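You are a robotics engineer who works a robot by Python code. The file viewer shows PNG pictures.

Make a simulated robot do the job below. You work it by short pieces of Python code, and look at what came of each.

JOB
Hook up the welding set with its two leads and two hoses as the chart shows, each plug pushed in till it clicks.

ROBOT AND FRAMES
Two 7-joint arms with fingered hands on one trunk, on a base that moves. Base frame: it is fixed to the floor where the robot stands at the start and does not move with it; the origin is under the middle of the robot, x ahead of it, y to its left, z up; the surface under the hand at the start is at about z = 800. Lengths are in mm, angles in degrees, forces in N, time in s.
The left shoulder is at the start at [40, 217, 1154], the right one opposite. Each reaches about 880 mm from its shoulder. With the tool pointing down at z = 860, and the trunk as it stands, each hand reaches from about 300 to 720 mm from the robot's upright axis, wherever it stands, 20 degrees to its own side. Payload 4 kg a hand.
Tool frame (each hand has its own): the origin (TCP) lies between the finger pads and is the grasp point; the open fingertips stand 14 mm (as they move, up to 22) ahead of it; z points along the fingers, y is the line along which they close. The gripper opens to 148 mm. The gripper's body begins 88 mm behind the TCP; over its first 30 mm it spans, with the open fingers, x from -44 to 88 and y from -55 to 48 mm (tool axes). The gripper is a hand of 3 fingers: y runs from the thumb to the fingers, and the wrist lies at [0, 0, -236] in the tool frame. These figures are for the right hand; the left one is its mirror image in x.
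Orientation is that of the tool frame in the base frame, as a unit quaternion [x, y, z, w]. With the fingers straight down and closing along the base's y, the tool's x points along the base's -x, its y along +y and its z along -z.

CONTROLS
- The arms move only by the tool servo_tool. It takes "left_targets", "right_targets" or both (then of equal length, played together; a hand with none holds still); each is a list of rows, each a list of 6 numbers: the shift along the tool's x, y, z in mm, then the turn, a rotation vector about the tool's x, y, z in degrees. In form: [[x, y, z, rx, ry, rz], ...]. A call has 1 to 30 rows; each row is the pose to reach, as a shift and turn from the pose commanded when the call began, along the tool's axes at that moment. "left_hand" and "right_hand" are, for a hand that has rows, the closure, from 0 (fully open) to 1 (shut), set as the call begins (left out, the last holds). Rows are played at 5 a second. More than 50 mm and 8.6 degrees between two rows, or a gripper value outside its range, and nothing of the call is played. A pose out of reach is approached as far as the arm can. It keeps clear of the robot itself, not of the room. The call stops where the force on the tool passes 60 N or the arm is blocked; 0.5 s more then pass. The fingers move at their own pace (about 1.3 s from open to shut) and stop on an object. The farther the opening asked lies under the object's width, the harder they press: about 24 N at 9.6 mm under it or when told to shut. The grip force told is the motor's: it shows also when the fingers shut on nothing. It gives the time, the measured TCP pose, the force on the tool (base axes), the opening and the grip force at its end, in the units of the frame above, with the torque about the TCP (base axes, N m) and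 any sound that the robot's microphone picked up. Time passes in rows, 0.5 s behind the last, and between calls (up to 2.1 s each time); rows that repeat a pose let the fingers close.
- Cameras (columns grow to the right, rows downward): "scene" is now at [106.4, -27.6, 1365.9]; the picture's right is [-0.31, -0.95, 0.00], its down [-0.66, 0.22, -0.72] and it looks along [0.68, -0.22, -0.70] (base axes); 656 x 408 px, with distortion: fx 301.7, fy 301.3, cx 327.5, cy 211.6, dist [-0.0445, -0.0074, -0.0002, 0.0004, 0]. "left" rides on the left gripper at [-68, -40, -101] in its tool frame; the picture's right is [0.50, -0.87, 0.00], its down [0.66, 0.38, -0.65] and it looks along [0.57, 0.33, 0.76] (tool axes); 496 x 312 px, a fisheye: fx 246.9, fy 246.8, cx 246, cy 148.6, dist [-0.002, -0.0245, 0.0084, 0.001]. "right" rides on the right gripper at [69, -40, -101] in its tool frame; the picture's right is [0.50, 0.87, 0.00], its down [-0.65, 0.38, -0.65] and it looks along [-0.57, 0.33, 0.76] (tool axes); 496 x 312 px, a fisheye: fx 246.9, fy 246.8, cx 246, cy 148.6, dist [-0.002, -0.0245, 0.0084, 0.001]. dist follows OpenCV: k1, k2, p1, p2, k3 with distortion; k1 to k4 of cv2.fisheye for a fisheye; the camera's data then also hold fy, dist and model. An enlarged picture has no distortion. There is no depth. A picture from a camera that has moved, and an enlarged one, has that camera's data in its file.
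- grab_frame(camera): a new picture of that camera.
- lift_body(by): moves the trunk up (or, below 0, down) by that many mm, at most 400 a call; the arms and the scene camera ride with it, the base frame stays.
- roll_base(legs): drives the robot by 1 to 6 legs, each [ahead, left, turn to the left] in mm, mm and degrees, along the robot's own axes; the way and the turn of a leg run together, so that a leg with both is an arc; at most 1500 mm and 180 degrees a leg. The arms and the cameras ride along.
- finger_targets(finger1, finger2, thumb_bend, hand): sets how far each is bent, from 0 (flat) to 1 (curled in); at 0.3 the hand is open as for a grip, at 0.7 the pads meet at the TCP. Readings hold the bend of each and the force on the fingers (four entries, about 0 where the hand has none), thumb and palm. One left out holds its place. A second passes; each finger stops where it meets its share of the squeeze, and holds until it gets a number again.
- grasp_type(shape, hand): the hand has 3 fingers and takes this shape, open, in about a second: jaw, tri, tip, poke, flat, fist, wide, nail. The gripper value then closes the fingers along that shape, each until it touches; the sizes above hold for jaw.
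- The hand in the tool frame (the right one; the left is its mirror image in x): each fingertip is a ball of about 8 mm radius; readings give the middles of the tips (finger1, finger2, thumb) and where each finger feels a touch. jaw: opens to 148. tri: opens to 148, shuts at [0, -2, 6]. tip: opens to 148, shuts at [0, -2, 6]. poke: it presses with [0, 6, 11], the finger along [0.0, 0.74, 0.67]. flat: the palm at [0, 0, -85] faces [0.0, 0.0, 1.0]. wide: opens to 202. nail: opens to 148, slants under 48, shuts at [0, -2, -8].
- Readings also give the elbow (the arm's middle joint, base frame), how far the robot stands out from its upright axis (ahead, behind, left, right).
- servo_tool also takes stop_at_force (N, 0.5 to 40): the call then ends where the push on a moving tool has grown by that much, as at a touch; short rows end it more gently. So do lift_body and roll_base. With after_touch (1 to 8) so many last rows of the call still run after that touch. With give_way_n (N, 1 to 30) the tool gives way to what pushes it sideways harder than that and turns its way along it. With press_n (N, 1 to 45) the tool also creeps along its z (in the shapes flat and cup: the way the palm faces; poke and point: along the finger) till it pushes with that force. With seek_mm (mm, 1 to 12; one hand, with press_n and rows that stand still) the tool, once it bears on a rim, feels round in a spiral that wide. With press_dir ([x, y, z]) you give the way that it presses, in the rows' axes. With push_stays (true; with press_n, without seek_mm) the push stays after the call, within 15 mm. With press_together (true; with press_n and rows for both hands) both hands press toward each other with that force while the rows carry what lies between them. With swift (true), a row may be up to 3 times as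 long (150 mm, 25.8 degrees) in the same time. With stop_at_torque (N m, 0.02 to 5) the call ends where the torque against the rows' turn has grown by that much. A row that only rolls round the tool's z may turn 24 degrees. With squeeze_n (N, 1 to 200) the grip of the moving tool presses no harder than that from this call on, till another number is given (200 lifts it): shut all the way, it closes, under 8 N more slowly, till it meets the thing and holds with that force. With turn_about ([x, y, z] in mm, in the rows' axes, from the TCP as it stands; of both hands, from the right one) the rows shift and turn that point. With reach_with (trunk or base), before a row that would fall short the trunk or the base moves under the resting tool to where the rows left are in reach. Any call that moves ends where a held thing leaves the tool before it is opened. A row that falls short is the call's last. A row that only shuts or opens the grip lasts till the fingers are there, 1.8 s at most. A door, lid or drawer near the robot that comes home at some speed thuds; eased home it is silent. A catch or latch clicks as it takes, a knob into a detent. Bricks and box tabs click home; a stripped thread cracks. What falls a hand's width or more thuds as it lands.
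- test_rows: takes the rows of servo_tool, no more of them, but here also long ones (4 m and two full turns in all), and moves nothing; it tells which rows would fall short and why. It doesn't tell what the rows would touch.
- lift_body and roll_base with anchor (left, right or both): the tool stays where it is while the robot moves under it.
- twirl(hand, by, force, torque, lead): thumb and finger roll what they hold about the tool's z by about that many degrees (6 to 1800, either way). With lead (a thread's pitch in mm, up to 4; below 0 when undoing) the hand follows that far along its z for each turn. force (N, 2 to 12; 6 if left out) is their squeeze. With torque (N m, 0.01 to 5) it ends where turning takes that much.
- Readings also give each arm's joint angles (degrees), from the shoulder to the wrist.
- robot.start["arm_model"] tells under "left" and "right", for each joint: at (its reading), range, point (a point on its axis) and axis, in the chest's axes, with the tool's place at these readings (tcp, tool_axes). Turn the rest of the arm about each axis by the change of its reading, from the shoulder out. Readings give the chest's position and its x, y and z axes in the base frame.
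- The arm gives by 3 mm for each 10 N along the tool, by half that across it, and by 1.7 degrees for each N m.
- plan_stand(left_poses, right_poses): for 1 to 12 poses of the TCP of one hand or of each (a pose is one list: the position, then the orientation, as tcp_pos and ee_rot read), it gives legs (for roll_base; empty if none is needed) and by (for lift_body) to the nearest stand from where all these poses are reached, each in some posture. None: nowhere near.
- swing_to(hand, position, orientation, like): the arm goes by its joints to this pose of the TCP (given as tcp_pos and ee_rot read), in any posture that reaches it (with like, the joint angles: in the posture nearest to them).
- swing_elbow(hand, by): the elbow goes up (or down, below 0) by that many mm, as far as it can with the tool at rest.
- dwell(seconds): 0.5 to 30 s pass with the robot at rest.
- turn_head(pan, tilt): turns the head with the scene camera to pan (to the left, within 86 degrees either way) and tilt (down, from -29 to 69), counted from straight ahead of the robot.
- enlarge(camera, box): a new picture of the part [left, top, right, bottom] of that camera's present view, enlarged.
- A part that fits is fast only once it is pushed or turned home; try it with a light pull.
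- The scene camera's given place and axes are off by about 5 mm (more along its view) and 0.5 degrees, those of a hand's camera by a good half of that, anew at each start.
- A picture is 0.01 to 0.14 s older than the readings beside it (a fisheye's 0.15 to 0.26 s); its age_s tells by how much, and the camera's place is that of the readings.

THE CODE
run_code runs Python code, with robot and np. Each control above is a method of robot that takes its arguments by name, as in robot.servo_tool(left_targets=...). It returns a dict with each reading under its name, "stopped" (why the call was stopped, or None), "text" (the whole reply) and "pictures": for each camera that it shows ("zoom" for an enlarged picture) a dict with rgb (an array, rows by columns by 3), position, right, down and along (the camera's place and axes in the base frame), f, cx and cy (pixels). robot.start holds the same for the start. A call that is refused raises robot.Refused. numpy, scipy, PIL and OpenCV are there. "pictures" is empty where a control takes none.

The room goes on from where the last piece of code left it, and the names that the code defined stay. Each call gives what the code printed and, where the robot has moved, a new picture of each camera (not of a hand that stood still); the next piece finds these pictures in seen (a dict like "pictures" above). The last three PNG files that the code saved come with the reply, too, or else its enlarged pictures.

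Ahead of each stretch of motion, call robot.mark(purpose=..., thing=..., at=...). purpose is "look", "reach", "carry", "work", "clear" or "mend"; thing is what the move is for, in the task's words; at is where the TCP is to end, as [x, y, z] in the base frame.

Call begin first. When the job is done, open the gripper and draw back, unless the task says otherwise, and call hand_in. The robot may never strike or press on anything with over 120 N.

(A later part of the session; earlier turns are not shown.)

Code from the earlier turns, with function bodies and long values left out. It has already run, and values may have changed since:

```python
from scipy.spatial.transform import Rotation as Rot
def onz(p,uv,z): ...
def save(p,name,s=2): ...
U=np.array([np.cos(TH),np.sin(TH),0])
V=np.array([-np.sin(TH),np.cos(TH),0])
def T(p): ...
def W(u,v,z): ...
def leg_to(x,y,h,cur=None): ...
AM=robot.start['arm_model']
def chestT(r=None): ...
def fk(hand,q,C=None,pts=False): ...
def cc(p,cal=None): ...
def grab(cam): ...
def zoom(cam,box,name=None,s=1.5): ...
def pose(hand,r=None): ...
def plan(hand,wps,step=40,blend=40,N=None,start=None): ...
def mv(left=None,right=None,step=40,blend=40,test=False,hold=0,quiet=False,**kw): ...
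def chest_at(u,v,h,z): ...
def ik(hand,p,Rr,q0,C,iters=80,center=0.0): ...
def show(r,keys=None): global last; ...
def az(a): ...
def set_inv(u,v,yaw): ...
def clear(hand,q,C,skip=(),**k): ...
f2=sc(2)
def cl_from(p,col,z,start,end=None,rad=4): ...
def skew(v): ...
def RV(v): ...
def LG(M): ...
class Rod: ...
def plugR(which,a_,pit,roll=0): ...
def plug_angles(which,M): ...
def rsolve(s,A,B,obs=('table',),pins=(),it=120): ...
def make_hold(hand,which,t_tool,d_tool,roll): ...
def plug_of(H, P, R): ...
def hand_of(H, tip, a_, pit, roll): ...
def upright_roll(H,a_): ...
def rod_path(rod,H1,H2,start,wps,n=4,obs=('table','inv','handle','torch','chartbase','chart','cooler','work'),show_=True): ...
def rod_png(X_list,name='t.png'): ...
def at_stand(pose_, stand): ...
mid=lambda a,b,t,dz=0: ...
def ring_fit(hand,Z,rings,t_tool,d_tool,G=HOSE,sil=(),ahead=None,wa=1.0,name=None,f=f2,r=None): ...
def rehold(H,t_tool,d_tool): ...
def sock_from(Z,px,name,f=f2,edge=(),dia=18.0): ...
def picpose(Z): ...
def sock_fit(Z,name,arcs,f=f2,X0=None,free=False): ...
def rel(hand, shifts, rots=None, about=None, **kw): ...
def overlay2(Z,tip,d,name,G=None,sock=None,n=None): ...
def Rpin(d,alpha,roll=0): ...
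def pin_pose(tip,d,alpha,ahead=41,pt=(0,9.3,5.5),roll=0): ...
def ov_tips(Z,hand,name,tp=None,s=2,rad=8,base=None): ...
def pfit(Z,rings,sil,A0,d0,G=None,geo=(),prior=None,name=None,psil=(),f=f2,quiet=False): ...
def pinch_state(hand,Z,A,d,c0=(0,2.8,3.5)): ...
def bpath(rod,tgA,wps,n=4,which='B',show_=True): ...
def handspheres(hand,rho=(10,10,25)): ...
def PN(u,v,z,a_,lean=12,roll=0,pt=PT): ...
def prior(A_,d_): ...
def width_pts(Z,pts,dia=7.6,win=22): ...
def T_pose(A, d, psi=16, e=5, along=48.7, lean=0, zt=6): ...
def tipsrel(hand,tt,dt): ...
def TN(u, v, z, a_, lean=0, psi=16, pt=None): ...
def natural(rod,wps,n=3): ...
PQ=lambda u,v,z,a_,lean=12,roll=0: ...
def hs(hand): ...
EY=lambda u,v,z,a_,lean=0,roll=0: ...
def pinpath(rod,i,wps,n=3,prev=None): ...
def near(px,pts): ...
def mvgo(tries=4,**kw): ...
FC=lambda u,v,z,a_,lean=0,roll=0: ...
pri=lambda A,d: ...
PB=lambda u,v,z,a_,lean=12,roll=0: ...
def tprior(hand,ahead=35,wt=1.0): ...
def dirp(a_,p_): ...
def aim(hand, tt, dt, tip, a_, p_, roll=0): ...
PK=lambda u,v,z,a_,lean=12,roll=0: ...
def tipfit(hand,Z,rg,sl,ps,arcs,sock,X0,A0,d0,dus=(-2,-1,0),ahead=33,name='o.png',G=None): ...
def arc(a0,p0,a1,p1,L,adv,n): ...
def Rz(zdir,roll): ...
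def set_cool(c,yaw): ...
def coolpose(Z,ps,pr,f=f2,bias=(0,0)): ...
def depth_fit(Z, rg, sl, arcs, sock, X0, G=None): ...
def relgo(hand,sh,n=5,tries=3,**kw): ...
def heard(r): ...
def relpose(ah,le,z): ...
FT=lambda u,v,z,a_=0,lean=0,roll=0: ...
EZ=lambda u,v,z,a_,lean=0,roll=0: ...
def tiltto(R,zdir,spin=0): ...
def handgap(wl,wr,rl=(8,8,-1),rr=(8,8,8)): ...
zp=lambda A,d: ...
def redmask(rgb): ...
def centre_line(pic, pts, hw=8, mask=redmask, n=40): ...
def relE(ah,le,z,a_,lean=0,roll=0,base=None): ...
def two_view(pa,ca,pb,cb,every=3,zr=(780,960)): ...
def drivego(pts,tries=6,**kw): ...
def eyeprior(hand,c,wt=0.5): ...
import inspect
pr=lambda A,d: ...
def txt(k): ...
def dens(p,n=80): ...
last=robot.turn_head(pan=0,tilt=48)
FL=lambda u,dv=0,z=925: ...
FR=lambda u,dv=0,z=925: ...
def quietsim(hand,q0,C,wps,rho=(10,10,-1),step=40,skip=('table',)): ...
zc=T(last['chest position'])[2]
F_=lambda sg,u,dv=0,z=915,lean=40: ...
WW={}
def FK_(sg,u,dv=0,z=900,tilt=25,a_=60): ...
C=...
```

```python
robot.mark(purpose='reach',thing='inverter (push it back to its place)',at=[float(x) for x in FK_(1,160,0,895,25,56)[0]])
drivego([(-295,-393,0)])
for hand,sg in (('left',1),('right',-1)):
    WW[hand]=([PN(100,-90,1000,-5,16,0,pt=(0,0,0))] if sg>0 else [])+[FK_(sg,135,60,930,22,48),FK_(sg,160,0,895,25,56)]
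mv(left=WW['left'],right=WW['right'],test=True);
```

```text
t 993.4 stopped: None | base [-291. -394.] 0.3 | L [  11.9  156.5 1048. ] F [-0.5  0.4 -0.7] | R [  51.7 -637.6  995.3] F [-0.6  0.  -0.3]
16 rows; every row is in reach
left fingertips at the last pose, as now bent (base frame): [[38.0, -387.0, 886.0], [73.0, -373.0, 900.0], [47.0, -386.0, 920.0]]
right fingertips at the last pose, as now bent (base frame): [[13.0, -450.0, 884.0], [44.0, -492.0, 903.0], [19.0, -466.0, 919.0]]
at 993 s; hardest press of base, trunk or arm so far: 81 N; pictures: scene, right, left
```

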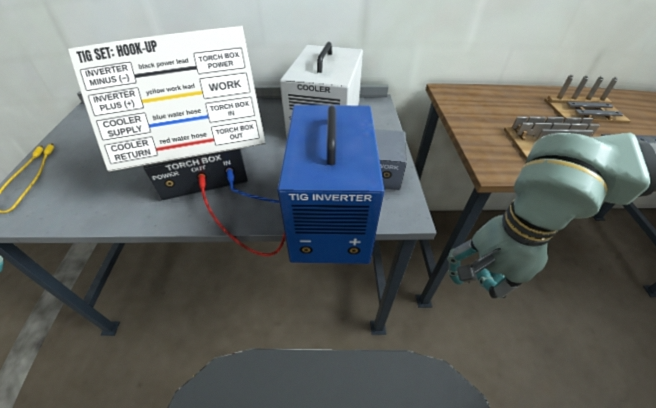

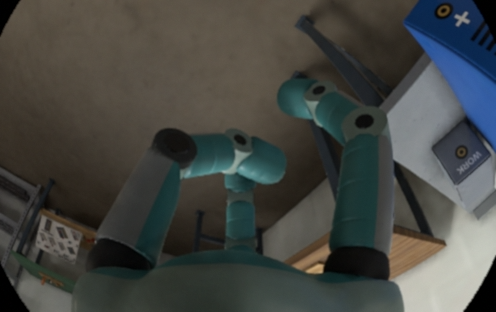

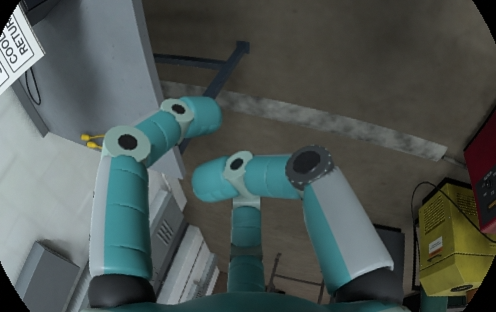

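```python
r=mv(left=WW['left'][:-1],right=WW['right'][:-1],step=42,left_hand=0.7,right_hand=0.7)
r=mv(left=[FK_(1,162,0,895,25,56)],right=[FK_(-1,162,0,895,25,56)],step=16,left_hand=1.0,right_hand=1.0); hs('left'); hs('right')
Zi=zoom('scene',[230,100,430,300],'z.png',2)
```

```text
t 997.4 stopped: None | base [-291. -395.] 0.3 | L [ 134.6 -275.   932.7] F [-0.3  0.2  0.1] | R [ 133.  -513.5  930.6] F [ 0.1  0.4 -0.3]
left at [ 134.6 -275.   932.7] err [-0.4  0.8  2.7] deg 0.2 elbow [  58.6    0.2 1149. ] q [74.3, 33.9, -89.7, 133.5, 92.6, -118.5, 89.6]
right at [ 133.  -513.5  930.6] err [-2.  -1.7  0.6] deg 0.2 elbow [  82.8 -733.4 1317.9] q [107.4, 23.8, -130.7, 133.9, -146.8, 75.8, -129.2]
t 999.4 stopped: None | base [-291. -395.] 0.3 | L [ 161.9 -335.5  893.3] F [ 0.4  0.7 -1.1] | R [ 162.1 -453.8  895. ] F [-0.6 -0.6  0.2]
left at [ 161.9 -335.5  893.3] err [-0.1  0.3 -1.7] deg 0.4 elbow [  72.6  -58.9 1105.2] q [68.8, 23.5, -90.8, 122.5, 83.7, -118.4, 80.5]
right at [ 162.1 -453.8  895. ] err [ 0.1 -2.   0. ] deg 0.2 elbow [ 106.6 -667.6 1287.9] q [102.1, 12.1, -131.0, 123.4, -149.6, 75.0, -131.4]
   left bend [0.74, 0.74, 0.64] ff [0.0, 0.0, 0.1, 0.0, 0.0] tips [[-6.3, 4.1, -6.9], [5.5, 3.3, -6.7], [0.3, -8.1, -6.9]] touch None force [ 0.4  0.7 -1.1] tq [-22.1   3.5  10. ]
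   right bend [0.69, 0.69, 0.7] ff [0.0, 0.0, 0.0, 0.0, 0.1] tips [[6.6, 4.2, 7.4], [-7.0, 3.9, 7.3], [-0.5, -7.9, 7.2]] touch None force [-0.6 -0.6  0.2] tq [  9.  -28.6 -10. ]
at 999 s; hardest press of base, trunk or arm so far: 81 N; pictures: scene, right, left, z.png
```

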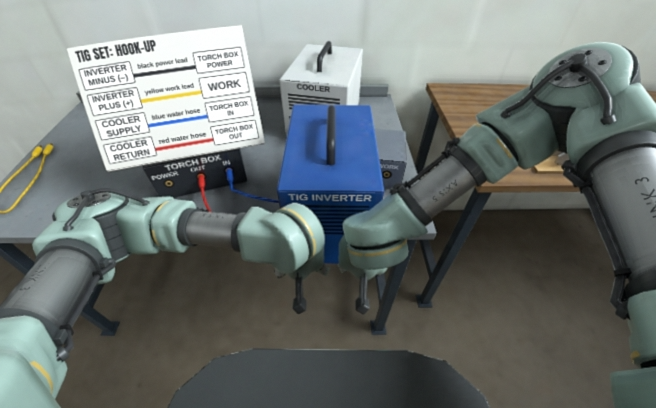

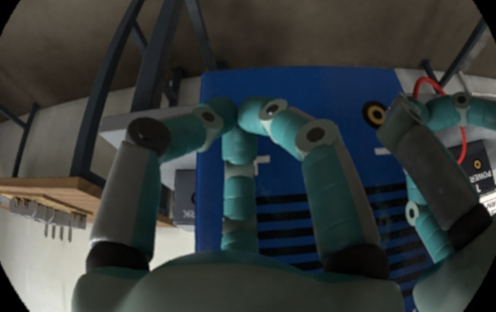

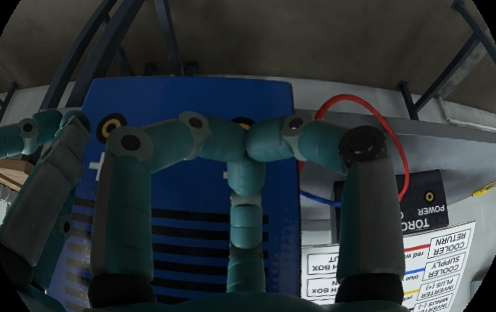

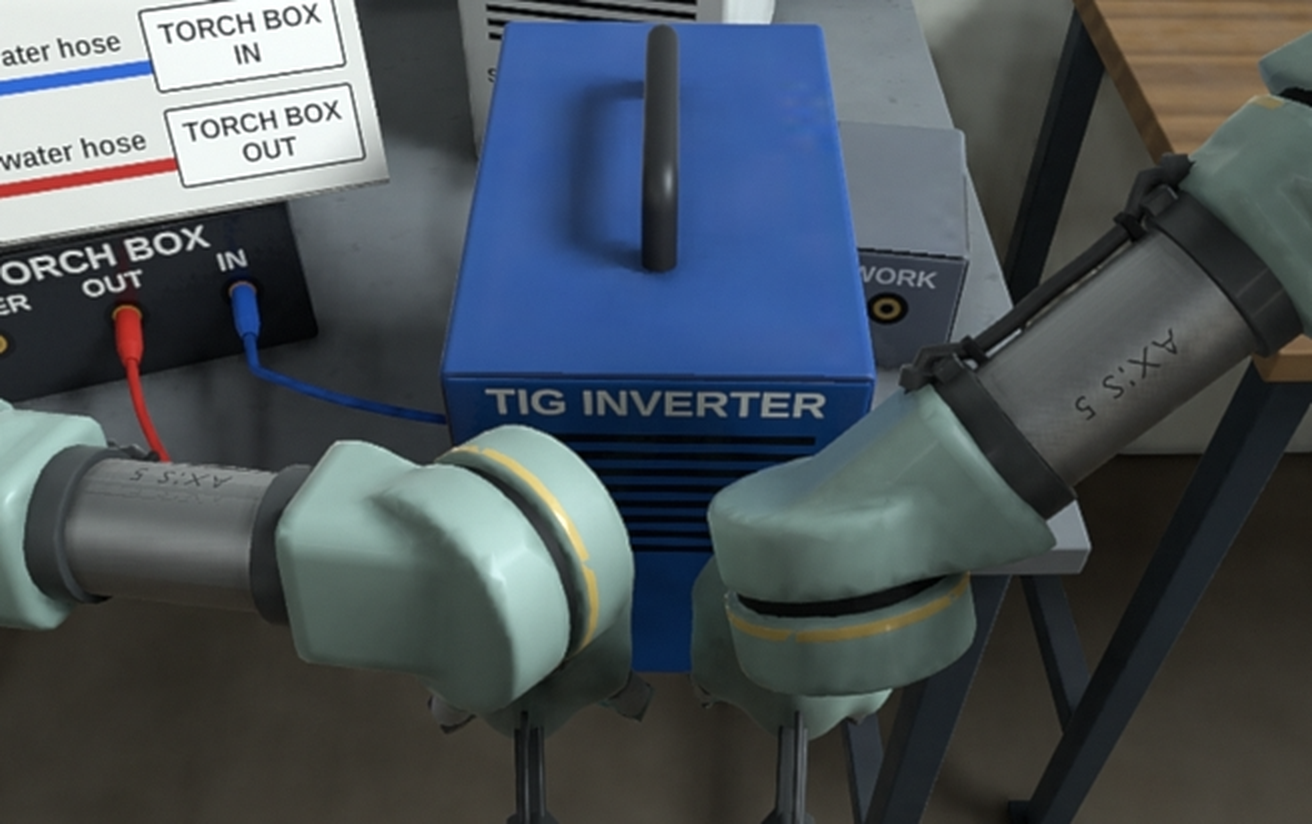

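```python
print(last['left_shape'],last['right_shape'])
def push2(ds,dl=0,**kw):
    (pl_,Rl),(pr_,Rr)=pose('left'),pose('right')
    r=robot.servo_tool(left_targets=[list(Rl.inv().apply(U*(x+dl*min(1,(i+1)/4))))+[0,0,0] for i,x in enumerate(ds)],right_targets=[list(Rr.inv().apply(U*x))+[0,0,0] for x in ds],**kw); show(r); hs('left'); hs('right'); print(r.get('heard')); return r
def invmeas(Zi,pts):
    t=np.array([T(onz(cc(Zi),f2(*x),1050)) for x in pts]); print(t.round(1).tolist(),'centre',t.mean(0).round(1)); return t
invmeas(Zi,[(441,378),(875,380),(503,22),(822,25)])
robot.mark(purpose='work',thing='inverter (push it back to its place)',at=[float(x) for x in FK_(1,285,0,895,25,56)[0]])
r=push2([6,12,16]+[16+4.5*i for i in range(1,15)])
Zi=zoom('scene',[230,90,430,290],'z.png',2)
```

```text
nail jaw
[[212.0, -295.3, 1050.0], [212.9, -490.9, 1050.0], [530.1, -294.4, 1050.0], [528.3, -493.2, 1050.0]] centre [ 370.8 -393.4 1050. ]
t 1003.4 stopped: None | base [-291. -394.] 0.3 | L [ 221.5 -340.1  893.7] F [-36.1   3.2  -3.5] | R [ 229.2 -450.6  896.7] F [-24.4  -2.5  -1.6]
   left bend [0.74, 0.76, 0.64] ff [0.1, 45.4, 0.0, 0.0, 0.1] tips [[-6.7, 1.2, -6.4], [2.0, 0.0, -6.2], [0.3, -8.1, -6.9]] touch [None, [44.8, 26.3, -35.2], None] force [-36.1   3.2  -3.5] tq [ -201.6 -1888.    280. ]
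   right bend [0.7, 0.71, 0.7] ff [0.0, 30.4, 0.1, 0.0, 0.0] tips [[7.4, 0.5, 7.2], [-3.7, 1.3, 7.1], [0.3, -9.3, 6.2]] touch [None, [-37.3, 22.1, -35.1], None] force [-24.4  -2.5  -1.6] tq [  125.4 -1229.2  -150. ]
None
at 1005 s; hardest press of base, trunk or arm so far: 81 N; pictures: scene, right, left, z.png
```

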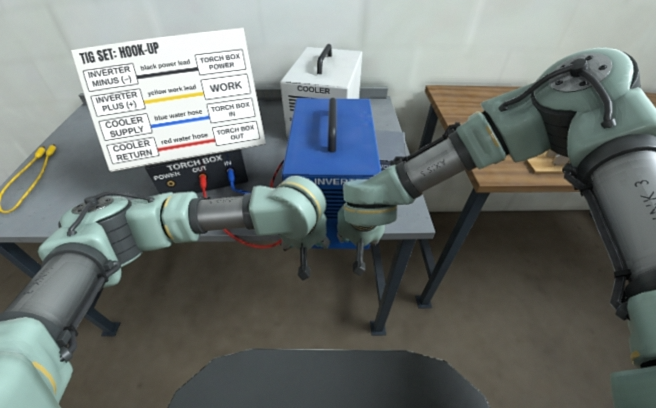

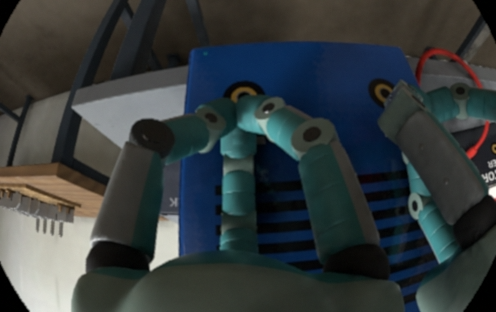

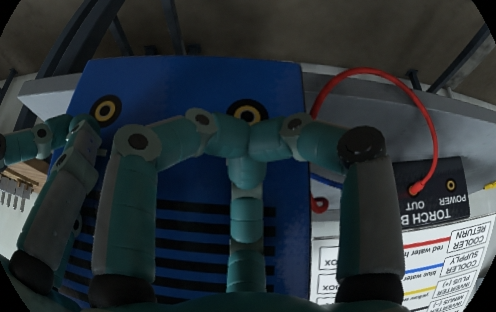

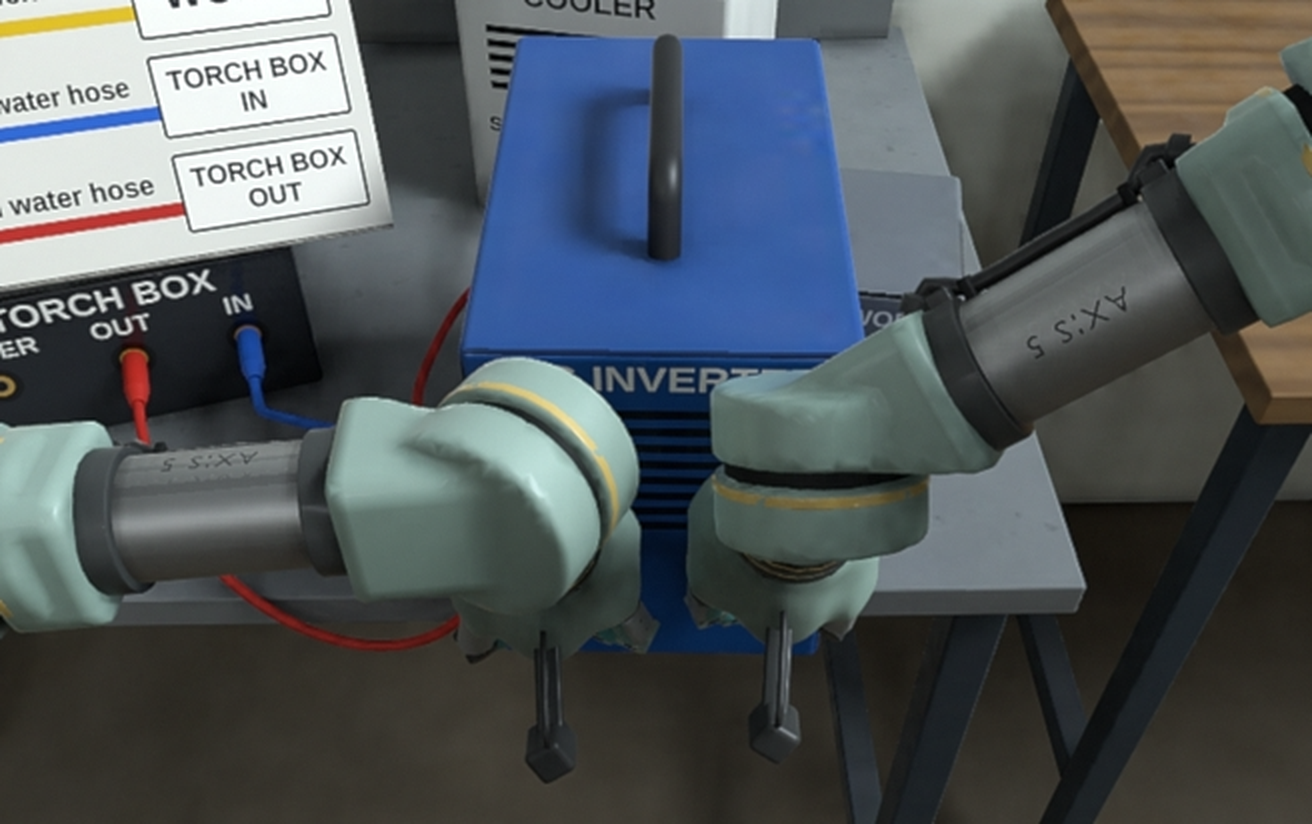

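```python
t=invmeas(Zi,[(459,353),(868,356),(518,38),(820,40)])
print('work corner',T(onz(cc(Zi),f2(961,177),908)),'IN',T(onz(cc(Zi),f2(248,333),861)))
```

```text
[[255.0, -296.6, 1050.0], [255.0, -494.0, 1050.0], [571.2, -298.7, 1050.0], [570.4, -497.0, 1050.0]] centre [ 412.9 -396.6 1050. ]
work corner [ 632.4 -625.7  908. ] IN [495.7 -92.5 861. ]
at 1005 s; hardest press of base, trunk or arm so far: 81 N; pictures: none, as the robot has not moved
```

```python
r=push2([4.2*i for i in range(1,12)]+[50,53,55])
Zi=zoom('scene',[230,80,430,280],'z.png',2)
```

```text
t 1010.2 stopped: None | base [-291. -395.] 0.3 | L [ 276.3 -341.5  892.5] F [-38.7   2.4  -0.1] | R [ 284.5 -449.7  897.3] F [-25.1  -1.5  -1.5]
   left bend [0.74, 0.76, 0.64] ff [0.1, 38.8, 0.0, 0.1, 0.0] tips [[-7.1, 0.4, -6.9], [2.6, 0.6, -5.4], [-0.3, -9.4, -7.0]] touch [None, [45.2, 25.5, -34.4], None] force [-38.7   2.4  -0.1] tq [ -149.  -2154.5   220. ]
   right bend [0.7, 0.71, 0.7] ff [0.0, 25.3, 0.0, 0.1, 0.1] tips [[6.6, 0.3, 7.4], [-3.4, 1.7, 6.3], [-0.6, -8.9, 6.5]] touch [None, [-36.3, 20.6, -34.8], None] force [-25.1  -1.5  -1.5] tq [  105.8 -1266.8  -140. ]
None
at 1012 s; hardest press of base, trunk or arm so far: 81 N; pictures: scene, right, left, z.png
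```

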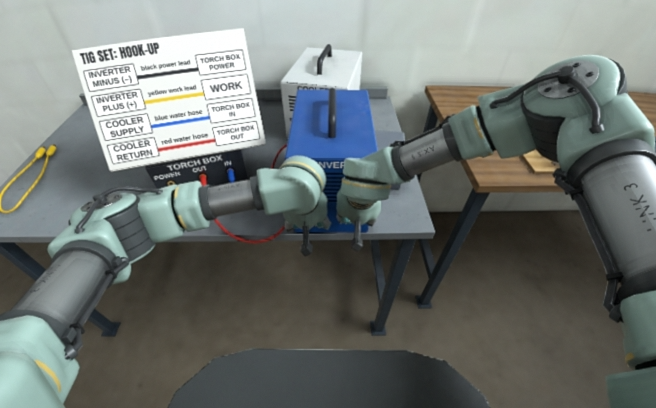

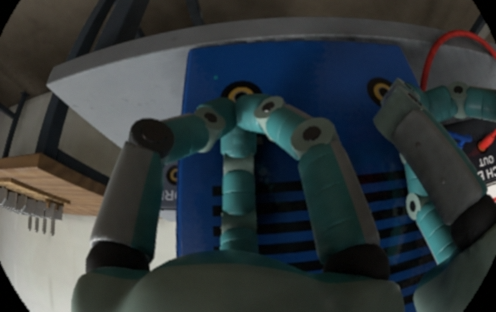

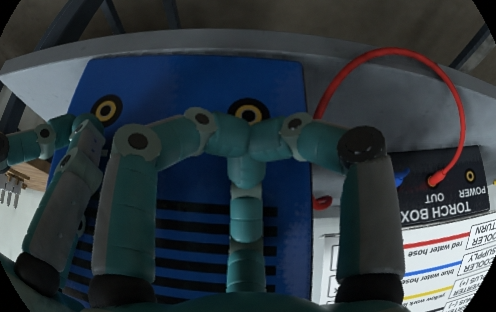

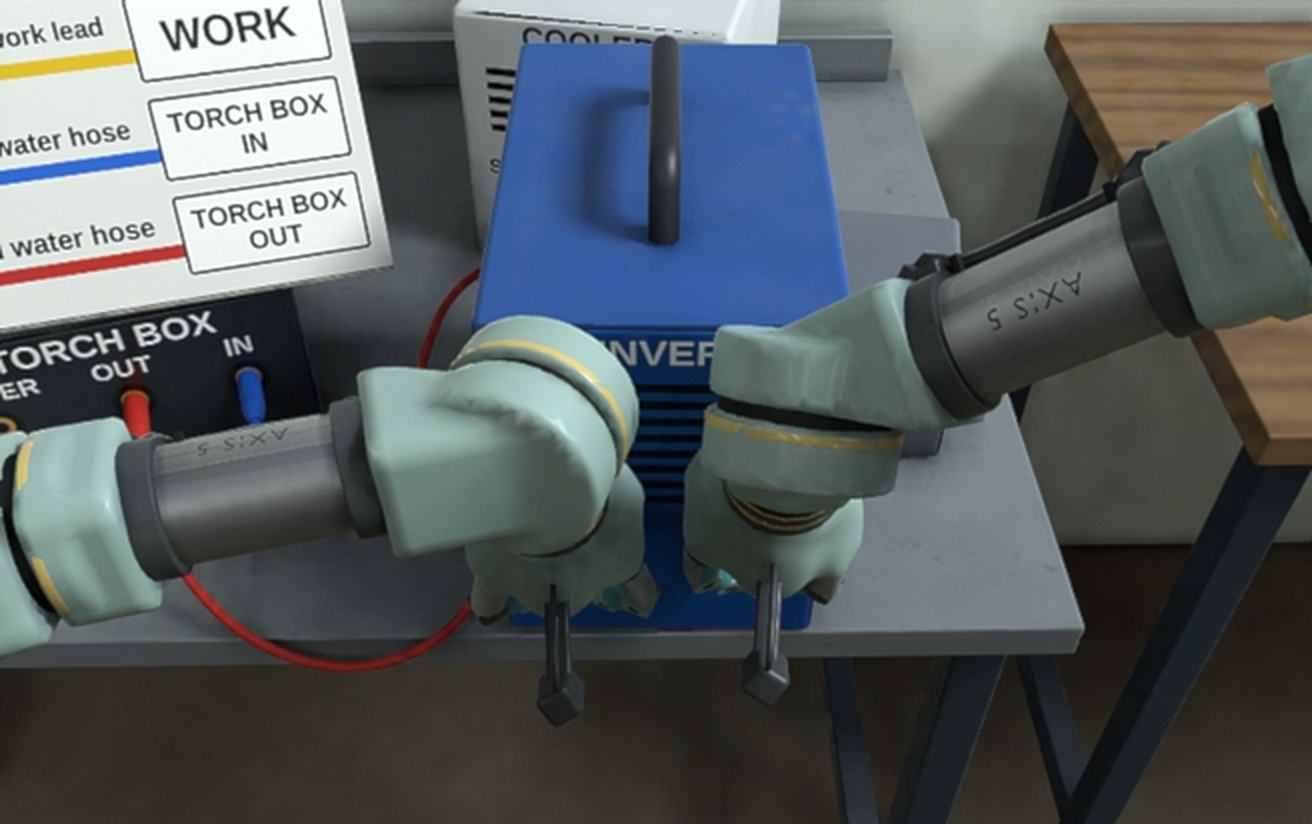

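```python
t=invmeas(Zi,[(522,43),(811,45),(650,326)])
q=cc(Zi)
print('bot',[T(onz(q,f2(*x),801.5)) for x in [(510,627),(810,629)]],'edge',[T(onz(q,f2(*x),801.5)) for x in [(470,633),(830,631),(1084,625)]])
print('work corner',T(onz(q,f2(960,219),908)),'IN',T(onz(q,f2(248,376),861)),'OUT',T(onz(q,f2(135,398),861)))
```

```text
[[624.7, -296.9, 1050.0], [623.5, -495.7, 1050.0], [309.4, -388.5, 1050.0]] centre [ 519.2 -393.7 1050. ]
bot [array([ 309.3, -295.6,  801.5]), array([ 309.9, -494.7,  801.5])] edge [array([ 303.9, -269.6,  801.5]), array([ 308.4, -507.8,  801.5]), array([ 315.4, -677. ,  801.5])]
work corner [ 632.4 -625.6  908. ] IN [494.2 -92.2 861. ] OUT [468.8 -16.6 861. ]
at 1012 s; hardest press of base, trunk or arm so far: 81 N; pictures: none, as the robot has not moved
```

```python
r=push2([3,6,8,8.3,8.3,3,-6,-20,-40])
Zi=zoom('scene',[230,80,430,280],'z.png',2)
```

```text
t 1016.1 stopped: None | base [-291. -394.] 0.3 | L [ 256.5 -335.8  892. ] F [ 0.6 -0.   0. ] | R [ 256.8 -450.4  894.1] F [ 0.  -0.1 -0.3]
   left bend [0.75, 0.75, 0.65] ff [0.1, 0.0, 0.0, 0.1, 0.0] tips [[-5.5, 1.6, -7.1], [3.6, 3.2, -6.6], [0.2, -5.9, -8.2]] touch None force [ 0.6 -0.   0. ] tq [  0.   0. -10.]
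   right bend [0.7, 0.71, 0.7] ff [0.0, 0.0, 0.0, 0.1, 0.0] tips [[6.5, 1.8, 6.6], [-3.4, 2.6, 7.8], [-0.1, -7.2, 5.9]] touch None force [ 0.  -0.1 -0.3] tq [ 9.5  3.  10. ]
None
at 1018 s; hardest press of base, trunk or arm so far: 81 N; pictures: scene, right, left, z.png
```

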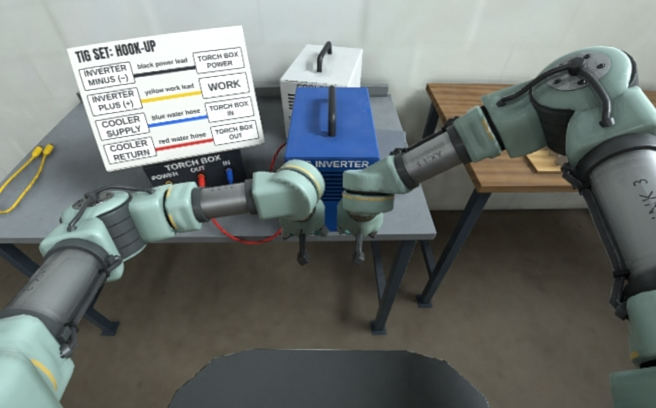

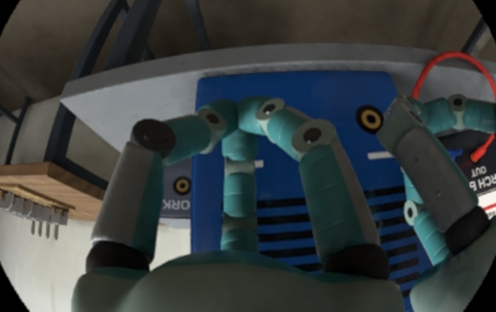

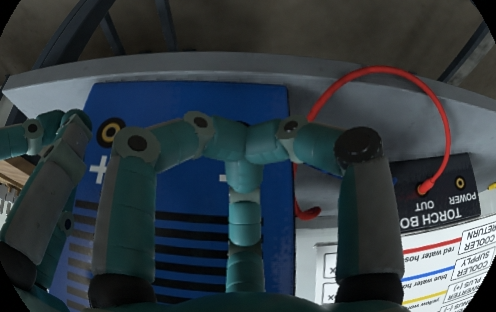

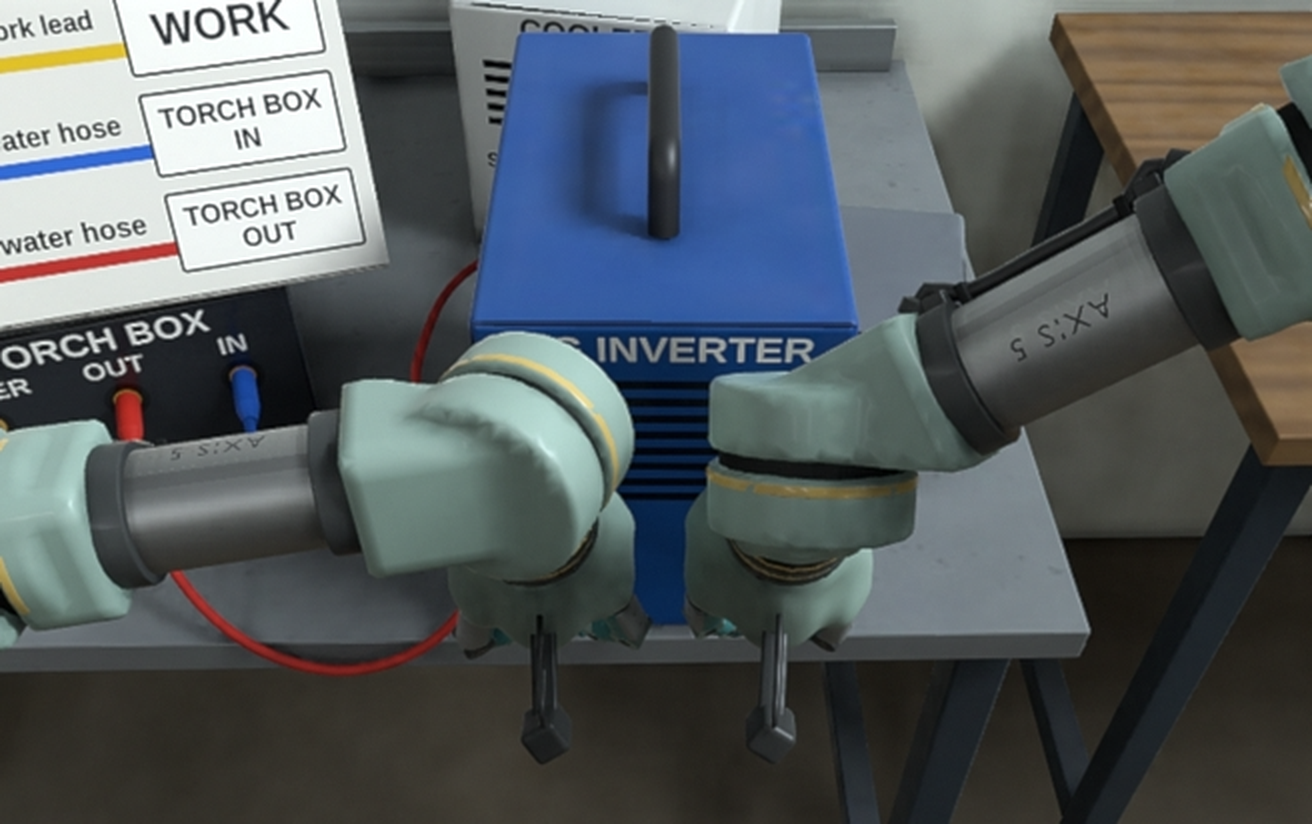

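```python
t=invmeas(Zi,[(470,324),(859,327),(518,33),(809,34)])
q=cc(Zi)
print('bot',T(onz(q,f2(668,624),801.5)),'edge',[T(onz(q,f2(*x),801.5)) for x in [(440,637),(860,634),(1090,629)]])
print('work corner',T(onz(q,f2(963,215),908)),'IN',T(onz(q,f2(242,374),861)),'OUT',T(onz(q,f2(128,397),861)))
```

```text
[[312.6, -297.3, 1050.0], [312.2, -494.0, 1050.0], [629.3, -295.4, 1050.0], [629.6, -492.9, 1050.0]] centre [ 470.9 -394.9 1050. ]
bot [ 316.2 -400.5  801.5] edge [array([ 303.7, -251.6,  801.5]), array([ 309.3, -526. ,  801.5]), array([ 315.2, -677.2,  801.5])]
work corner [ 631.8 -624.4  908. ] IN [495.2 -91.8 861. ] OUT [469.3 -16.8 861. ]
at 1018 s; hardest press of base, trunk or arm so far: 81 N; pictures: none, as the robot has not moved
```

```python
set_inv(470,-395,0)
Zy=zoom('scene',[0,130,80,225],'z.png',2)
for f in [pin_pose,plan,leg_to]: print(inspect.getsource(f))
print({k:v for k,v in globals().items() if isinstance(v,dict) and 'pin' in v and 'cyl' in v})
print(T(last['chest position']))
```

```text
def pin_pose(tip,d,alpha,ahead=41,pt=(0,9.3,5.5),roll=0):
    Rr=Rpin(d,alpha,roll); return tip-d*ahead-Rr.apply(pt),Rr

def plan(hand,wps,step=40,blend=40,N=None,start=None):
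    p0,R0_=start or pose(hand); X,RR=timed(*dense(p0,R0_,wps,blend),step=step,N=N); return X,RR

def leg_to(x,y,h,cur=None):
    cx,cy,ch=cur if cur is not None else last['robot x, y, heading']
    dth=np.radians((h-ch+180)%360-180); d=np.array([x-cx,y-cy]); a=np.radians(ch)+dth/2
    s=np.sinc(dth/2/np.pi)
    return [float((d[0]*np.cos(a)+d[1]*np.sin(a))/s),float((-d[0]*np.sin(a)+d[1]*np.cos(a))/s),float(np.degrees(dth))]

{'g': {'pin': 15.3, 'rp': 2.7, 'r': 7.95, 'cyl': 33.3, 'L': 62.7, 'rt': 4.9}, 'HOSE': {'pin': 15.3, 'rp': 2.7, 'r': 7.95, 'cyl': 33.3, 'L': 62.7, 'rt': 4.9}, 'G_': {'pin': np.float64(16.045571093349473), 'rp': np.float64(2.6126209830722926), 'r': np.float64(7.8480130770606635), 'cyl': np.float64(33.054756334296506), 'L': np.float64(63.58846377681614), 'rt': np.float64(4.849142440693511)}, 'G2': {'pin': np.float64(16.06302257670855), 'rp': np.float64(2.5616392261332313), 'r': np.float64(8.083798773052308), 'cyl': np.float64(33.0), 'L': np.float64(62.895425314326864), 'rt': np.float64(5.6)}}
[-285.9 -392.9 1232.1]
at 1020 s; hardest press of base, trunk or arm so far: 81 N; pictures: z.png
```

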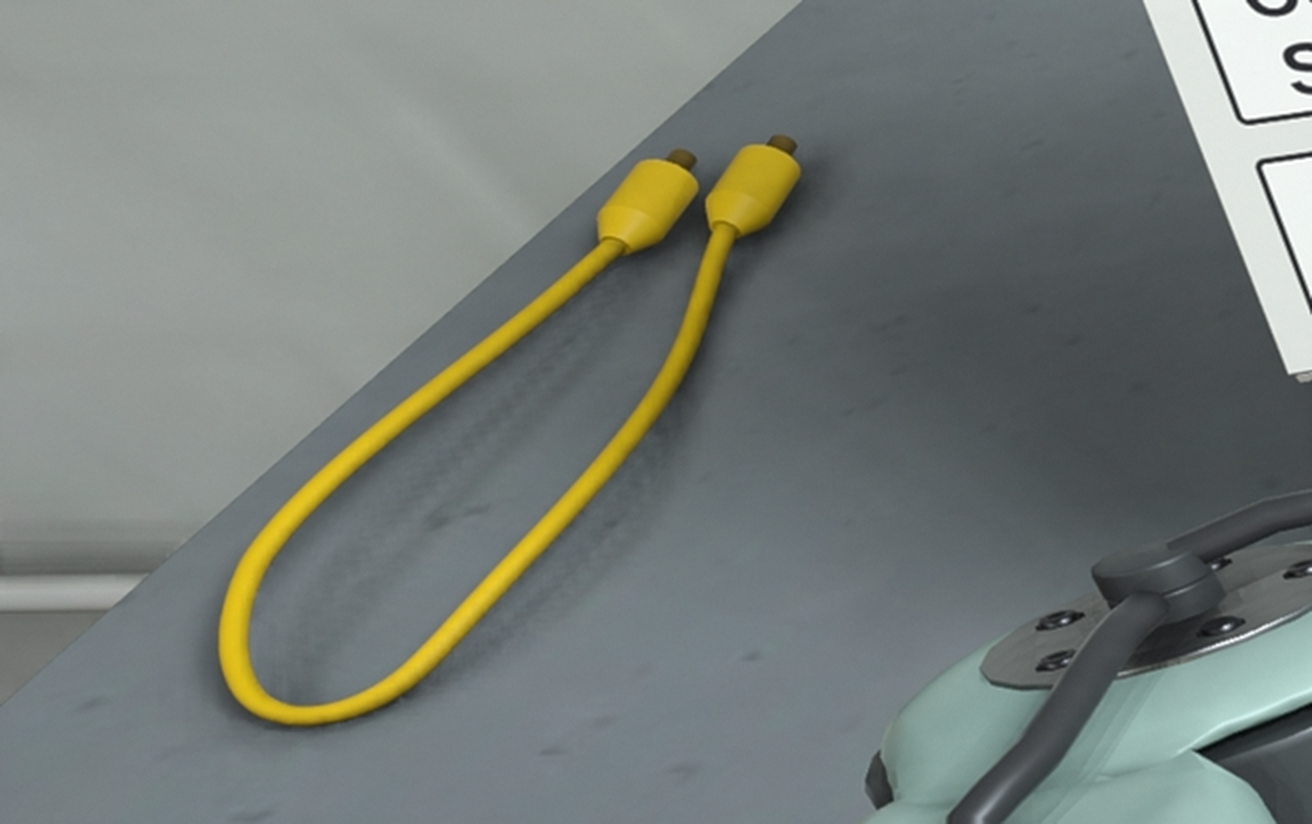

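```python
q=cc(Zy)
for n,x,z in [('Y2 tip',(684,156),812),('Y2 tail',(613,246),812),('Y1 tip',(784,141),812),('Y1 tail',(723,230),812)]: print(n,T(onz(q,f2(*x),z)))
cab=[(613,246),(520,325),(420,402),(330,477),(265,545),(236,610),(240,680),(300,716),(380,693),(450,637),(520,560),(590,482),(650,410),(690,340),(710,270)]
print(np.array([T(onz(q,f2(*x),806))[:2] for x in cab]).round().tolist())
C=chestT(last)
wl=[PN(200,-310,940,-25,22,0),PB(185,-294,975,8,20)]; wr=[PN(170,-540,935,35,18,0),EZ(20,-680,1000,10,6)]
ql,*a=quietsim('left',last['left_joint angles'],C,wl); print(ql.round(),a); qr,*a=quietsim('right',last['right_joint angles'],C,wr); print(qr.round(),a)
for zt in (1110,1150,1190):
    C=chest_at(-15,600,0,zt); q0=ik('left',*PB(461,700,975+zt-1232,8,20),ql,C)[0]
    print(zt,quietsim('left',q0,C,[PB(650,676,870,8,20),PB(660,678,811,8,20)]))
    C=chest_at(-290,600,0,zt); print('   right eye',quietsim('right',qr,C,[EZ(130,520,860,10,15),EZ(150,570,795,10,15),EZ(230,520,850,-25,15)]))
```

```text
Y2 tip [695.4 690.3 812. ]
Y2 tail [630.6 675.9 812. ]
Y1 tip [707.2 653.3 812. ]
Y1 tail [642.2 636.5 812. ]
[[638.0, 686.0], [585.0, 687.0], [536.0, 692.0], [492.0, 693.0], [454.0, 688.0], [420.0, 671.0], [385.0, 641.0], [368.0, 606.0], [380.0, 586.0], [407.0, 581.0], [447.0, 585.0], [490.0, 590.0], [533.0, 596.0], [576.0, 610.0], [622.0, 633.0]]
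[  83.   28.  -88.  122.  104. -118.  140.] [0, 22, (30, 'inv', 'finger', 0)]
[ 112.   70. -117.  143. -125.   93. -142.] [30, 1, (36, 'inv', 'finger', 0)]
1110 (array([  74.2,   12.3,  -74.5,   67.2,   85.8, -102.4,   92. ]), 0, 34, (325, 'chartbase', 'cam', 5))
   right eye (array([  95.9,   20.2, -106. ,  102.8, -130.9,   95.7,  -99.3]), 1, 1, (286, 'chart', 'elbow', 8))
1150 (array([ 70.7,  11.5, -75. ,  64.6,  80.9, -97.4,  89.1]), 0, 34, (325, 'chartbase', 'cam', 5))
   right eye (array([  92.1,   19.5, -108.4,  101.4, -133.5,   92.1,  -96.7]), 0, 2, (292, 'chart', 'elbow', 8))
1190 (array([ 67.4,  10.2, -75.7,  60.8,  76.2, -91.7,  85.8]), 0, 33, (325, 'chartbase', 'cam', 5))
   right eye (array([  88.5,   18.5, -111. ,   99.2, -135.6,   88.1,  -94.2]), 0, 2, (301, 'chart', 'elbow', 8))
at 1020 s; hardest press of base, trunk or arm so far: 81 N; pictures: none, as the robot has not moved
```

```python
C=chestT(last); zc=T(last['chest position'])[2]
wl=[PN(205,-315,935,-25,22,0),PB(185,-294,975,8,20)]; wr=[PN(190,-520,935,35,18,0),EZ(110,-630,985,15,8)]
ql,*a=quietsim('left',last['left_joint angles'],C,wl); print(ql.round(),a); qr,*a=quietsim('right',last['right_joint angles'],C,wr); print(qr.round(),a)
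for (u,v,h) in [(-291,-394,0),(-291,-200,0),(-291,0,0),(-291,200,0),(-260,350,0),(-150,500,0),(-15,610,0)]:
    C=chest_at(u,v,h,zc); print((u,v),clear('left',ql,C,rho=(20,20,-1))[:1],clear('right',qr,C,rho=(20,20,-1))[:2])
print(quietsim('left',ql,C,[PB(650,680,870,8,20),PB(660,682,811,8,20)]))
```

```text
[  83.   28.  -88.  122.  104. -118.  140.] [0, 22, (29, 'inv', 'finger', 0)]
[ 111.   53. -122.  132. -120.   79. -140.] [0, 12, (32, 'inv', 'finger', 0)]
(-291, -394) [(107, 'inv', 'finger')] [(205, 'inv', 'finger'), (237, 'table', 'finger')]
(-291, -200) [(182, 'inv', 'finger')] [(163, 'inv', 'finger'), (234, 'table', 'finger')]
(-291, 0) [(191, 'table', 'finger')] [(164, 'inv', 'finger'), (232, 'table', 'finger')]
(-291, 200) [(189, 'table', 'finger')] [(230, 'table', 'finger'), (271, 'inv', 'finger')]
(-260, 350) [(176, 'table', 'finger')] [(208, 'table', 'finger'), (251, 'chart', 'finger')]
(-150, 500) [(168, 'table', 'finger')] [(136, 'chart', 'finger'), (136, 'chartbase', 'finger')]
(-15, 610) [(168, 'table', 'finger')] [(122, 'chart', 'finger'), (147, 'chartbase', 'finger')]
(array([ 64.4,   7.5, -76.6,  54.3,  71.7, -85. ,  81.8]), 0, 30, (329, 'chartbase', 'cam', 6))
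at 1020 s; hardest press of base, trunk or arm so far: 81 N; pictures: none, as the robot has not moved
```

```python
robot.mark(purpose='reach',thing='yellow work lead',at=[float(x) for x in PB(660,682,811,8,20)[0]])
r=mv(left=wl,right=wr,step=40,left_hand=0.72,right_hand=0.72)
last=robot.finger_targets(finger1=0.6,finger2=0.6,thumb_bend=0.92,hand='left'); hs('left')
r=drivego([(-291,330,0),(-15,610,0)])
ps=grab('scene'); save(ps,'s.png',2)
```

```text
t 1023.5 stopped: None | base [-291. -395.] 0.3 | L [ 175.3 -295.3  978.2] F [-0.9  0.2 -0.5] | R [ 107.4 -633.5  977.7] F [-0.  -0.6  0. ]
left at [ 175.3 -295.3  978.2] err [-0.7 -0.1  0.1] deg 0.2 elbow [  82.9  -27.  1194.9] q [83.7, 28.6, -88.6, 123.3, 104.4, -118.1, 141.2]
right at [ 107.4 -633.5  977.7] err [ 0.4 -2.7 -0.8] deg 0.2 elbow [ -25.5 -884.7 1317.9] q [114.3, 52.4, -125.8, 132.9, -119.6, 76.3, -137.4]
   left bend [0.62, 0.62, 0.9] ff [0.0, 0.1, 0.1, 0.0, 0.1] tips [[-20.0, 11.6, 3.8], [21.4, 12.1, 4.2], [0.3, 21.2, -28.0]] touch None force [-0.2  0.   0.6] tq [ 37.6 -19.6 -10. ]
t 1031.4 stopped: None | base [  1. 595.] -2.2 | L [469.5 675.  977.8] F [-0.5 -0.3  0.2] | R [389.6 342.  978.2] F [ 0.9 -0.   0.5]
at 1031 s; hardest press of base, trunk or arm so far: 81 N; pictures: scene, right, left, s.png
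```

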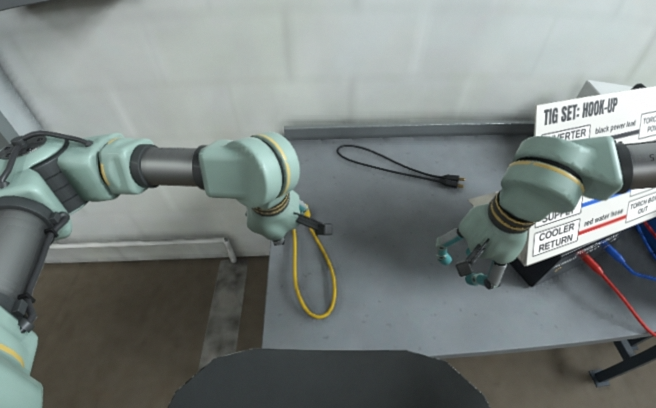

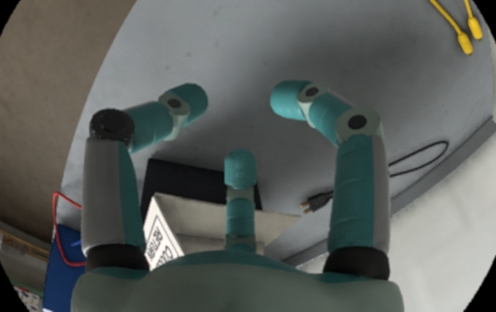

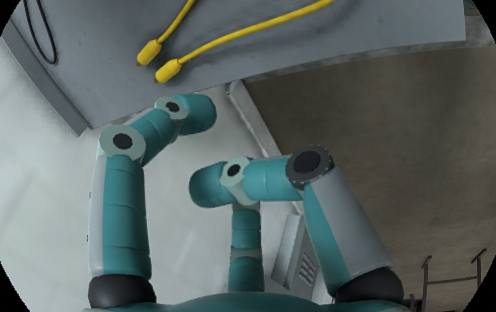

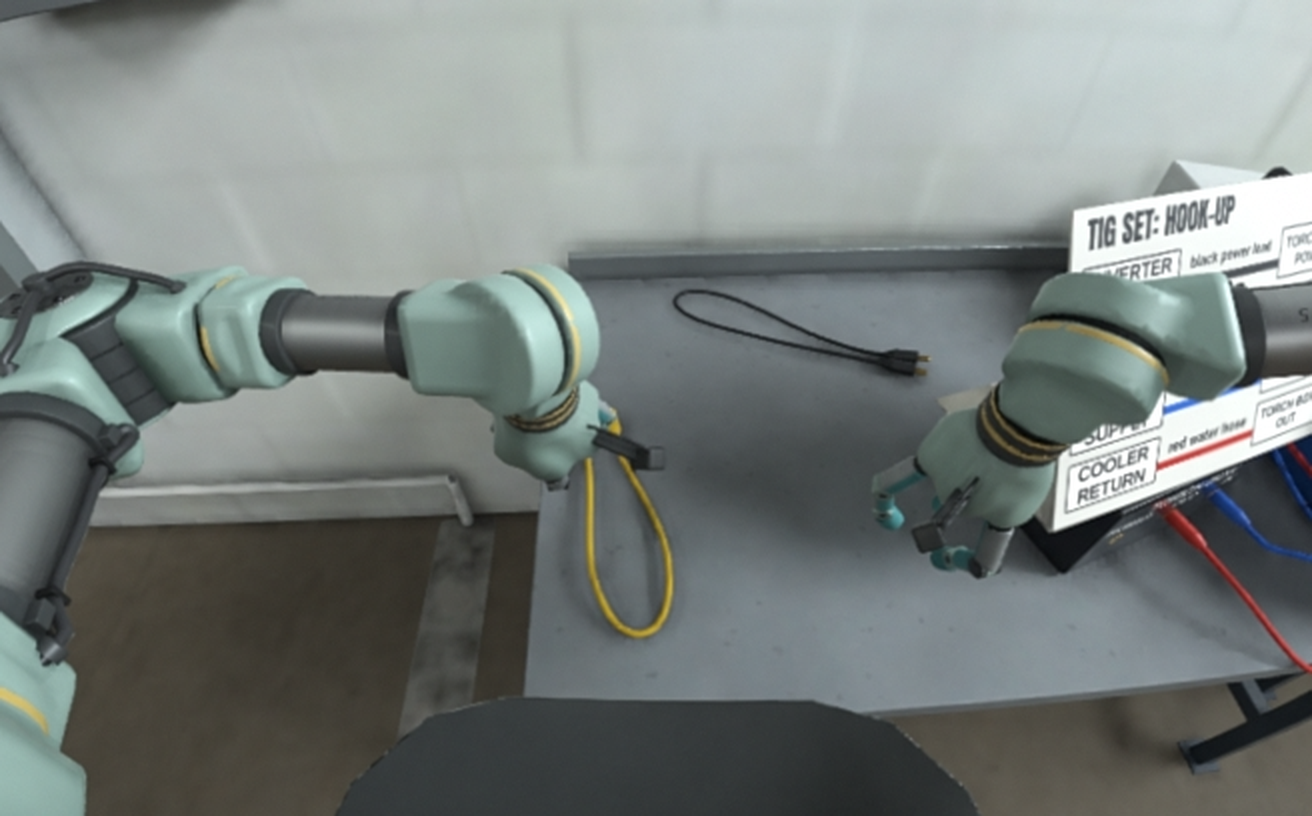

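```python
Zk=zoom('scene',[325,130,475,200],'zk.png',2)
Z=zoom('left',[125,25,205,95],'z.png',2)
```

```text
at 1031 s; hardest press of base, trunk or arm so far: 81 N; pictures: zk.png, z.png
```

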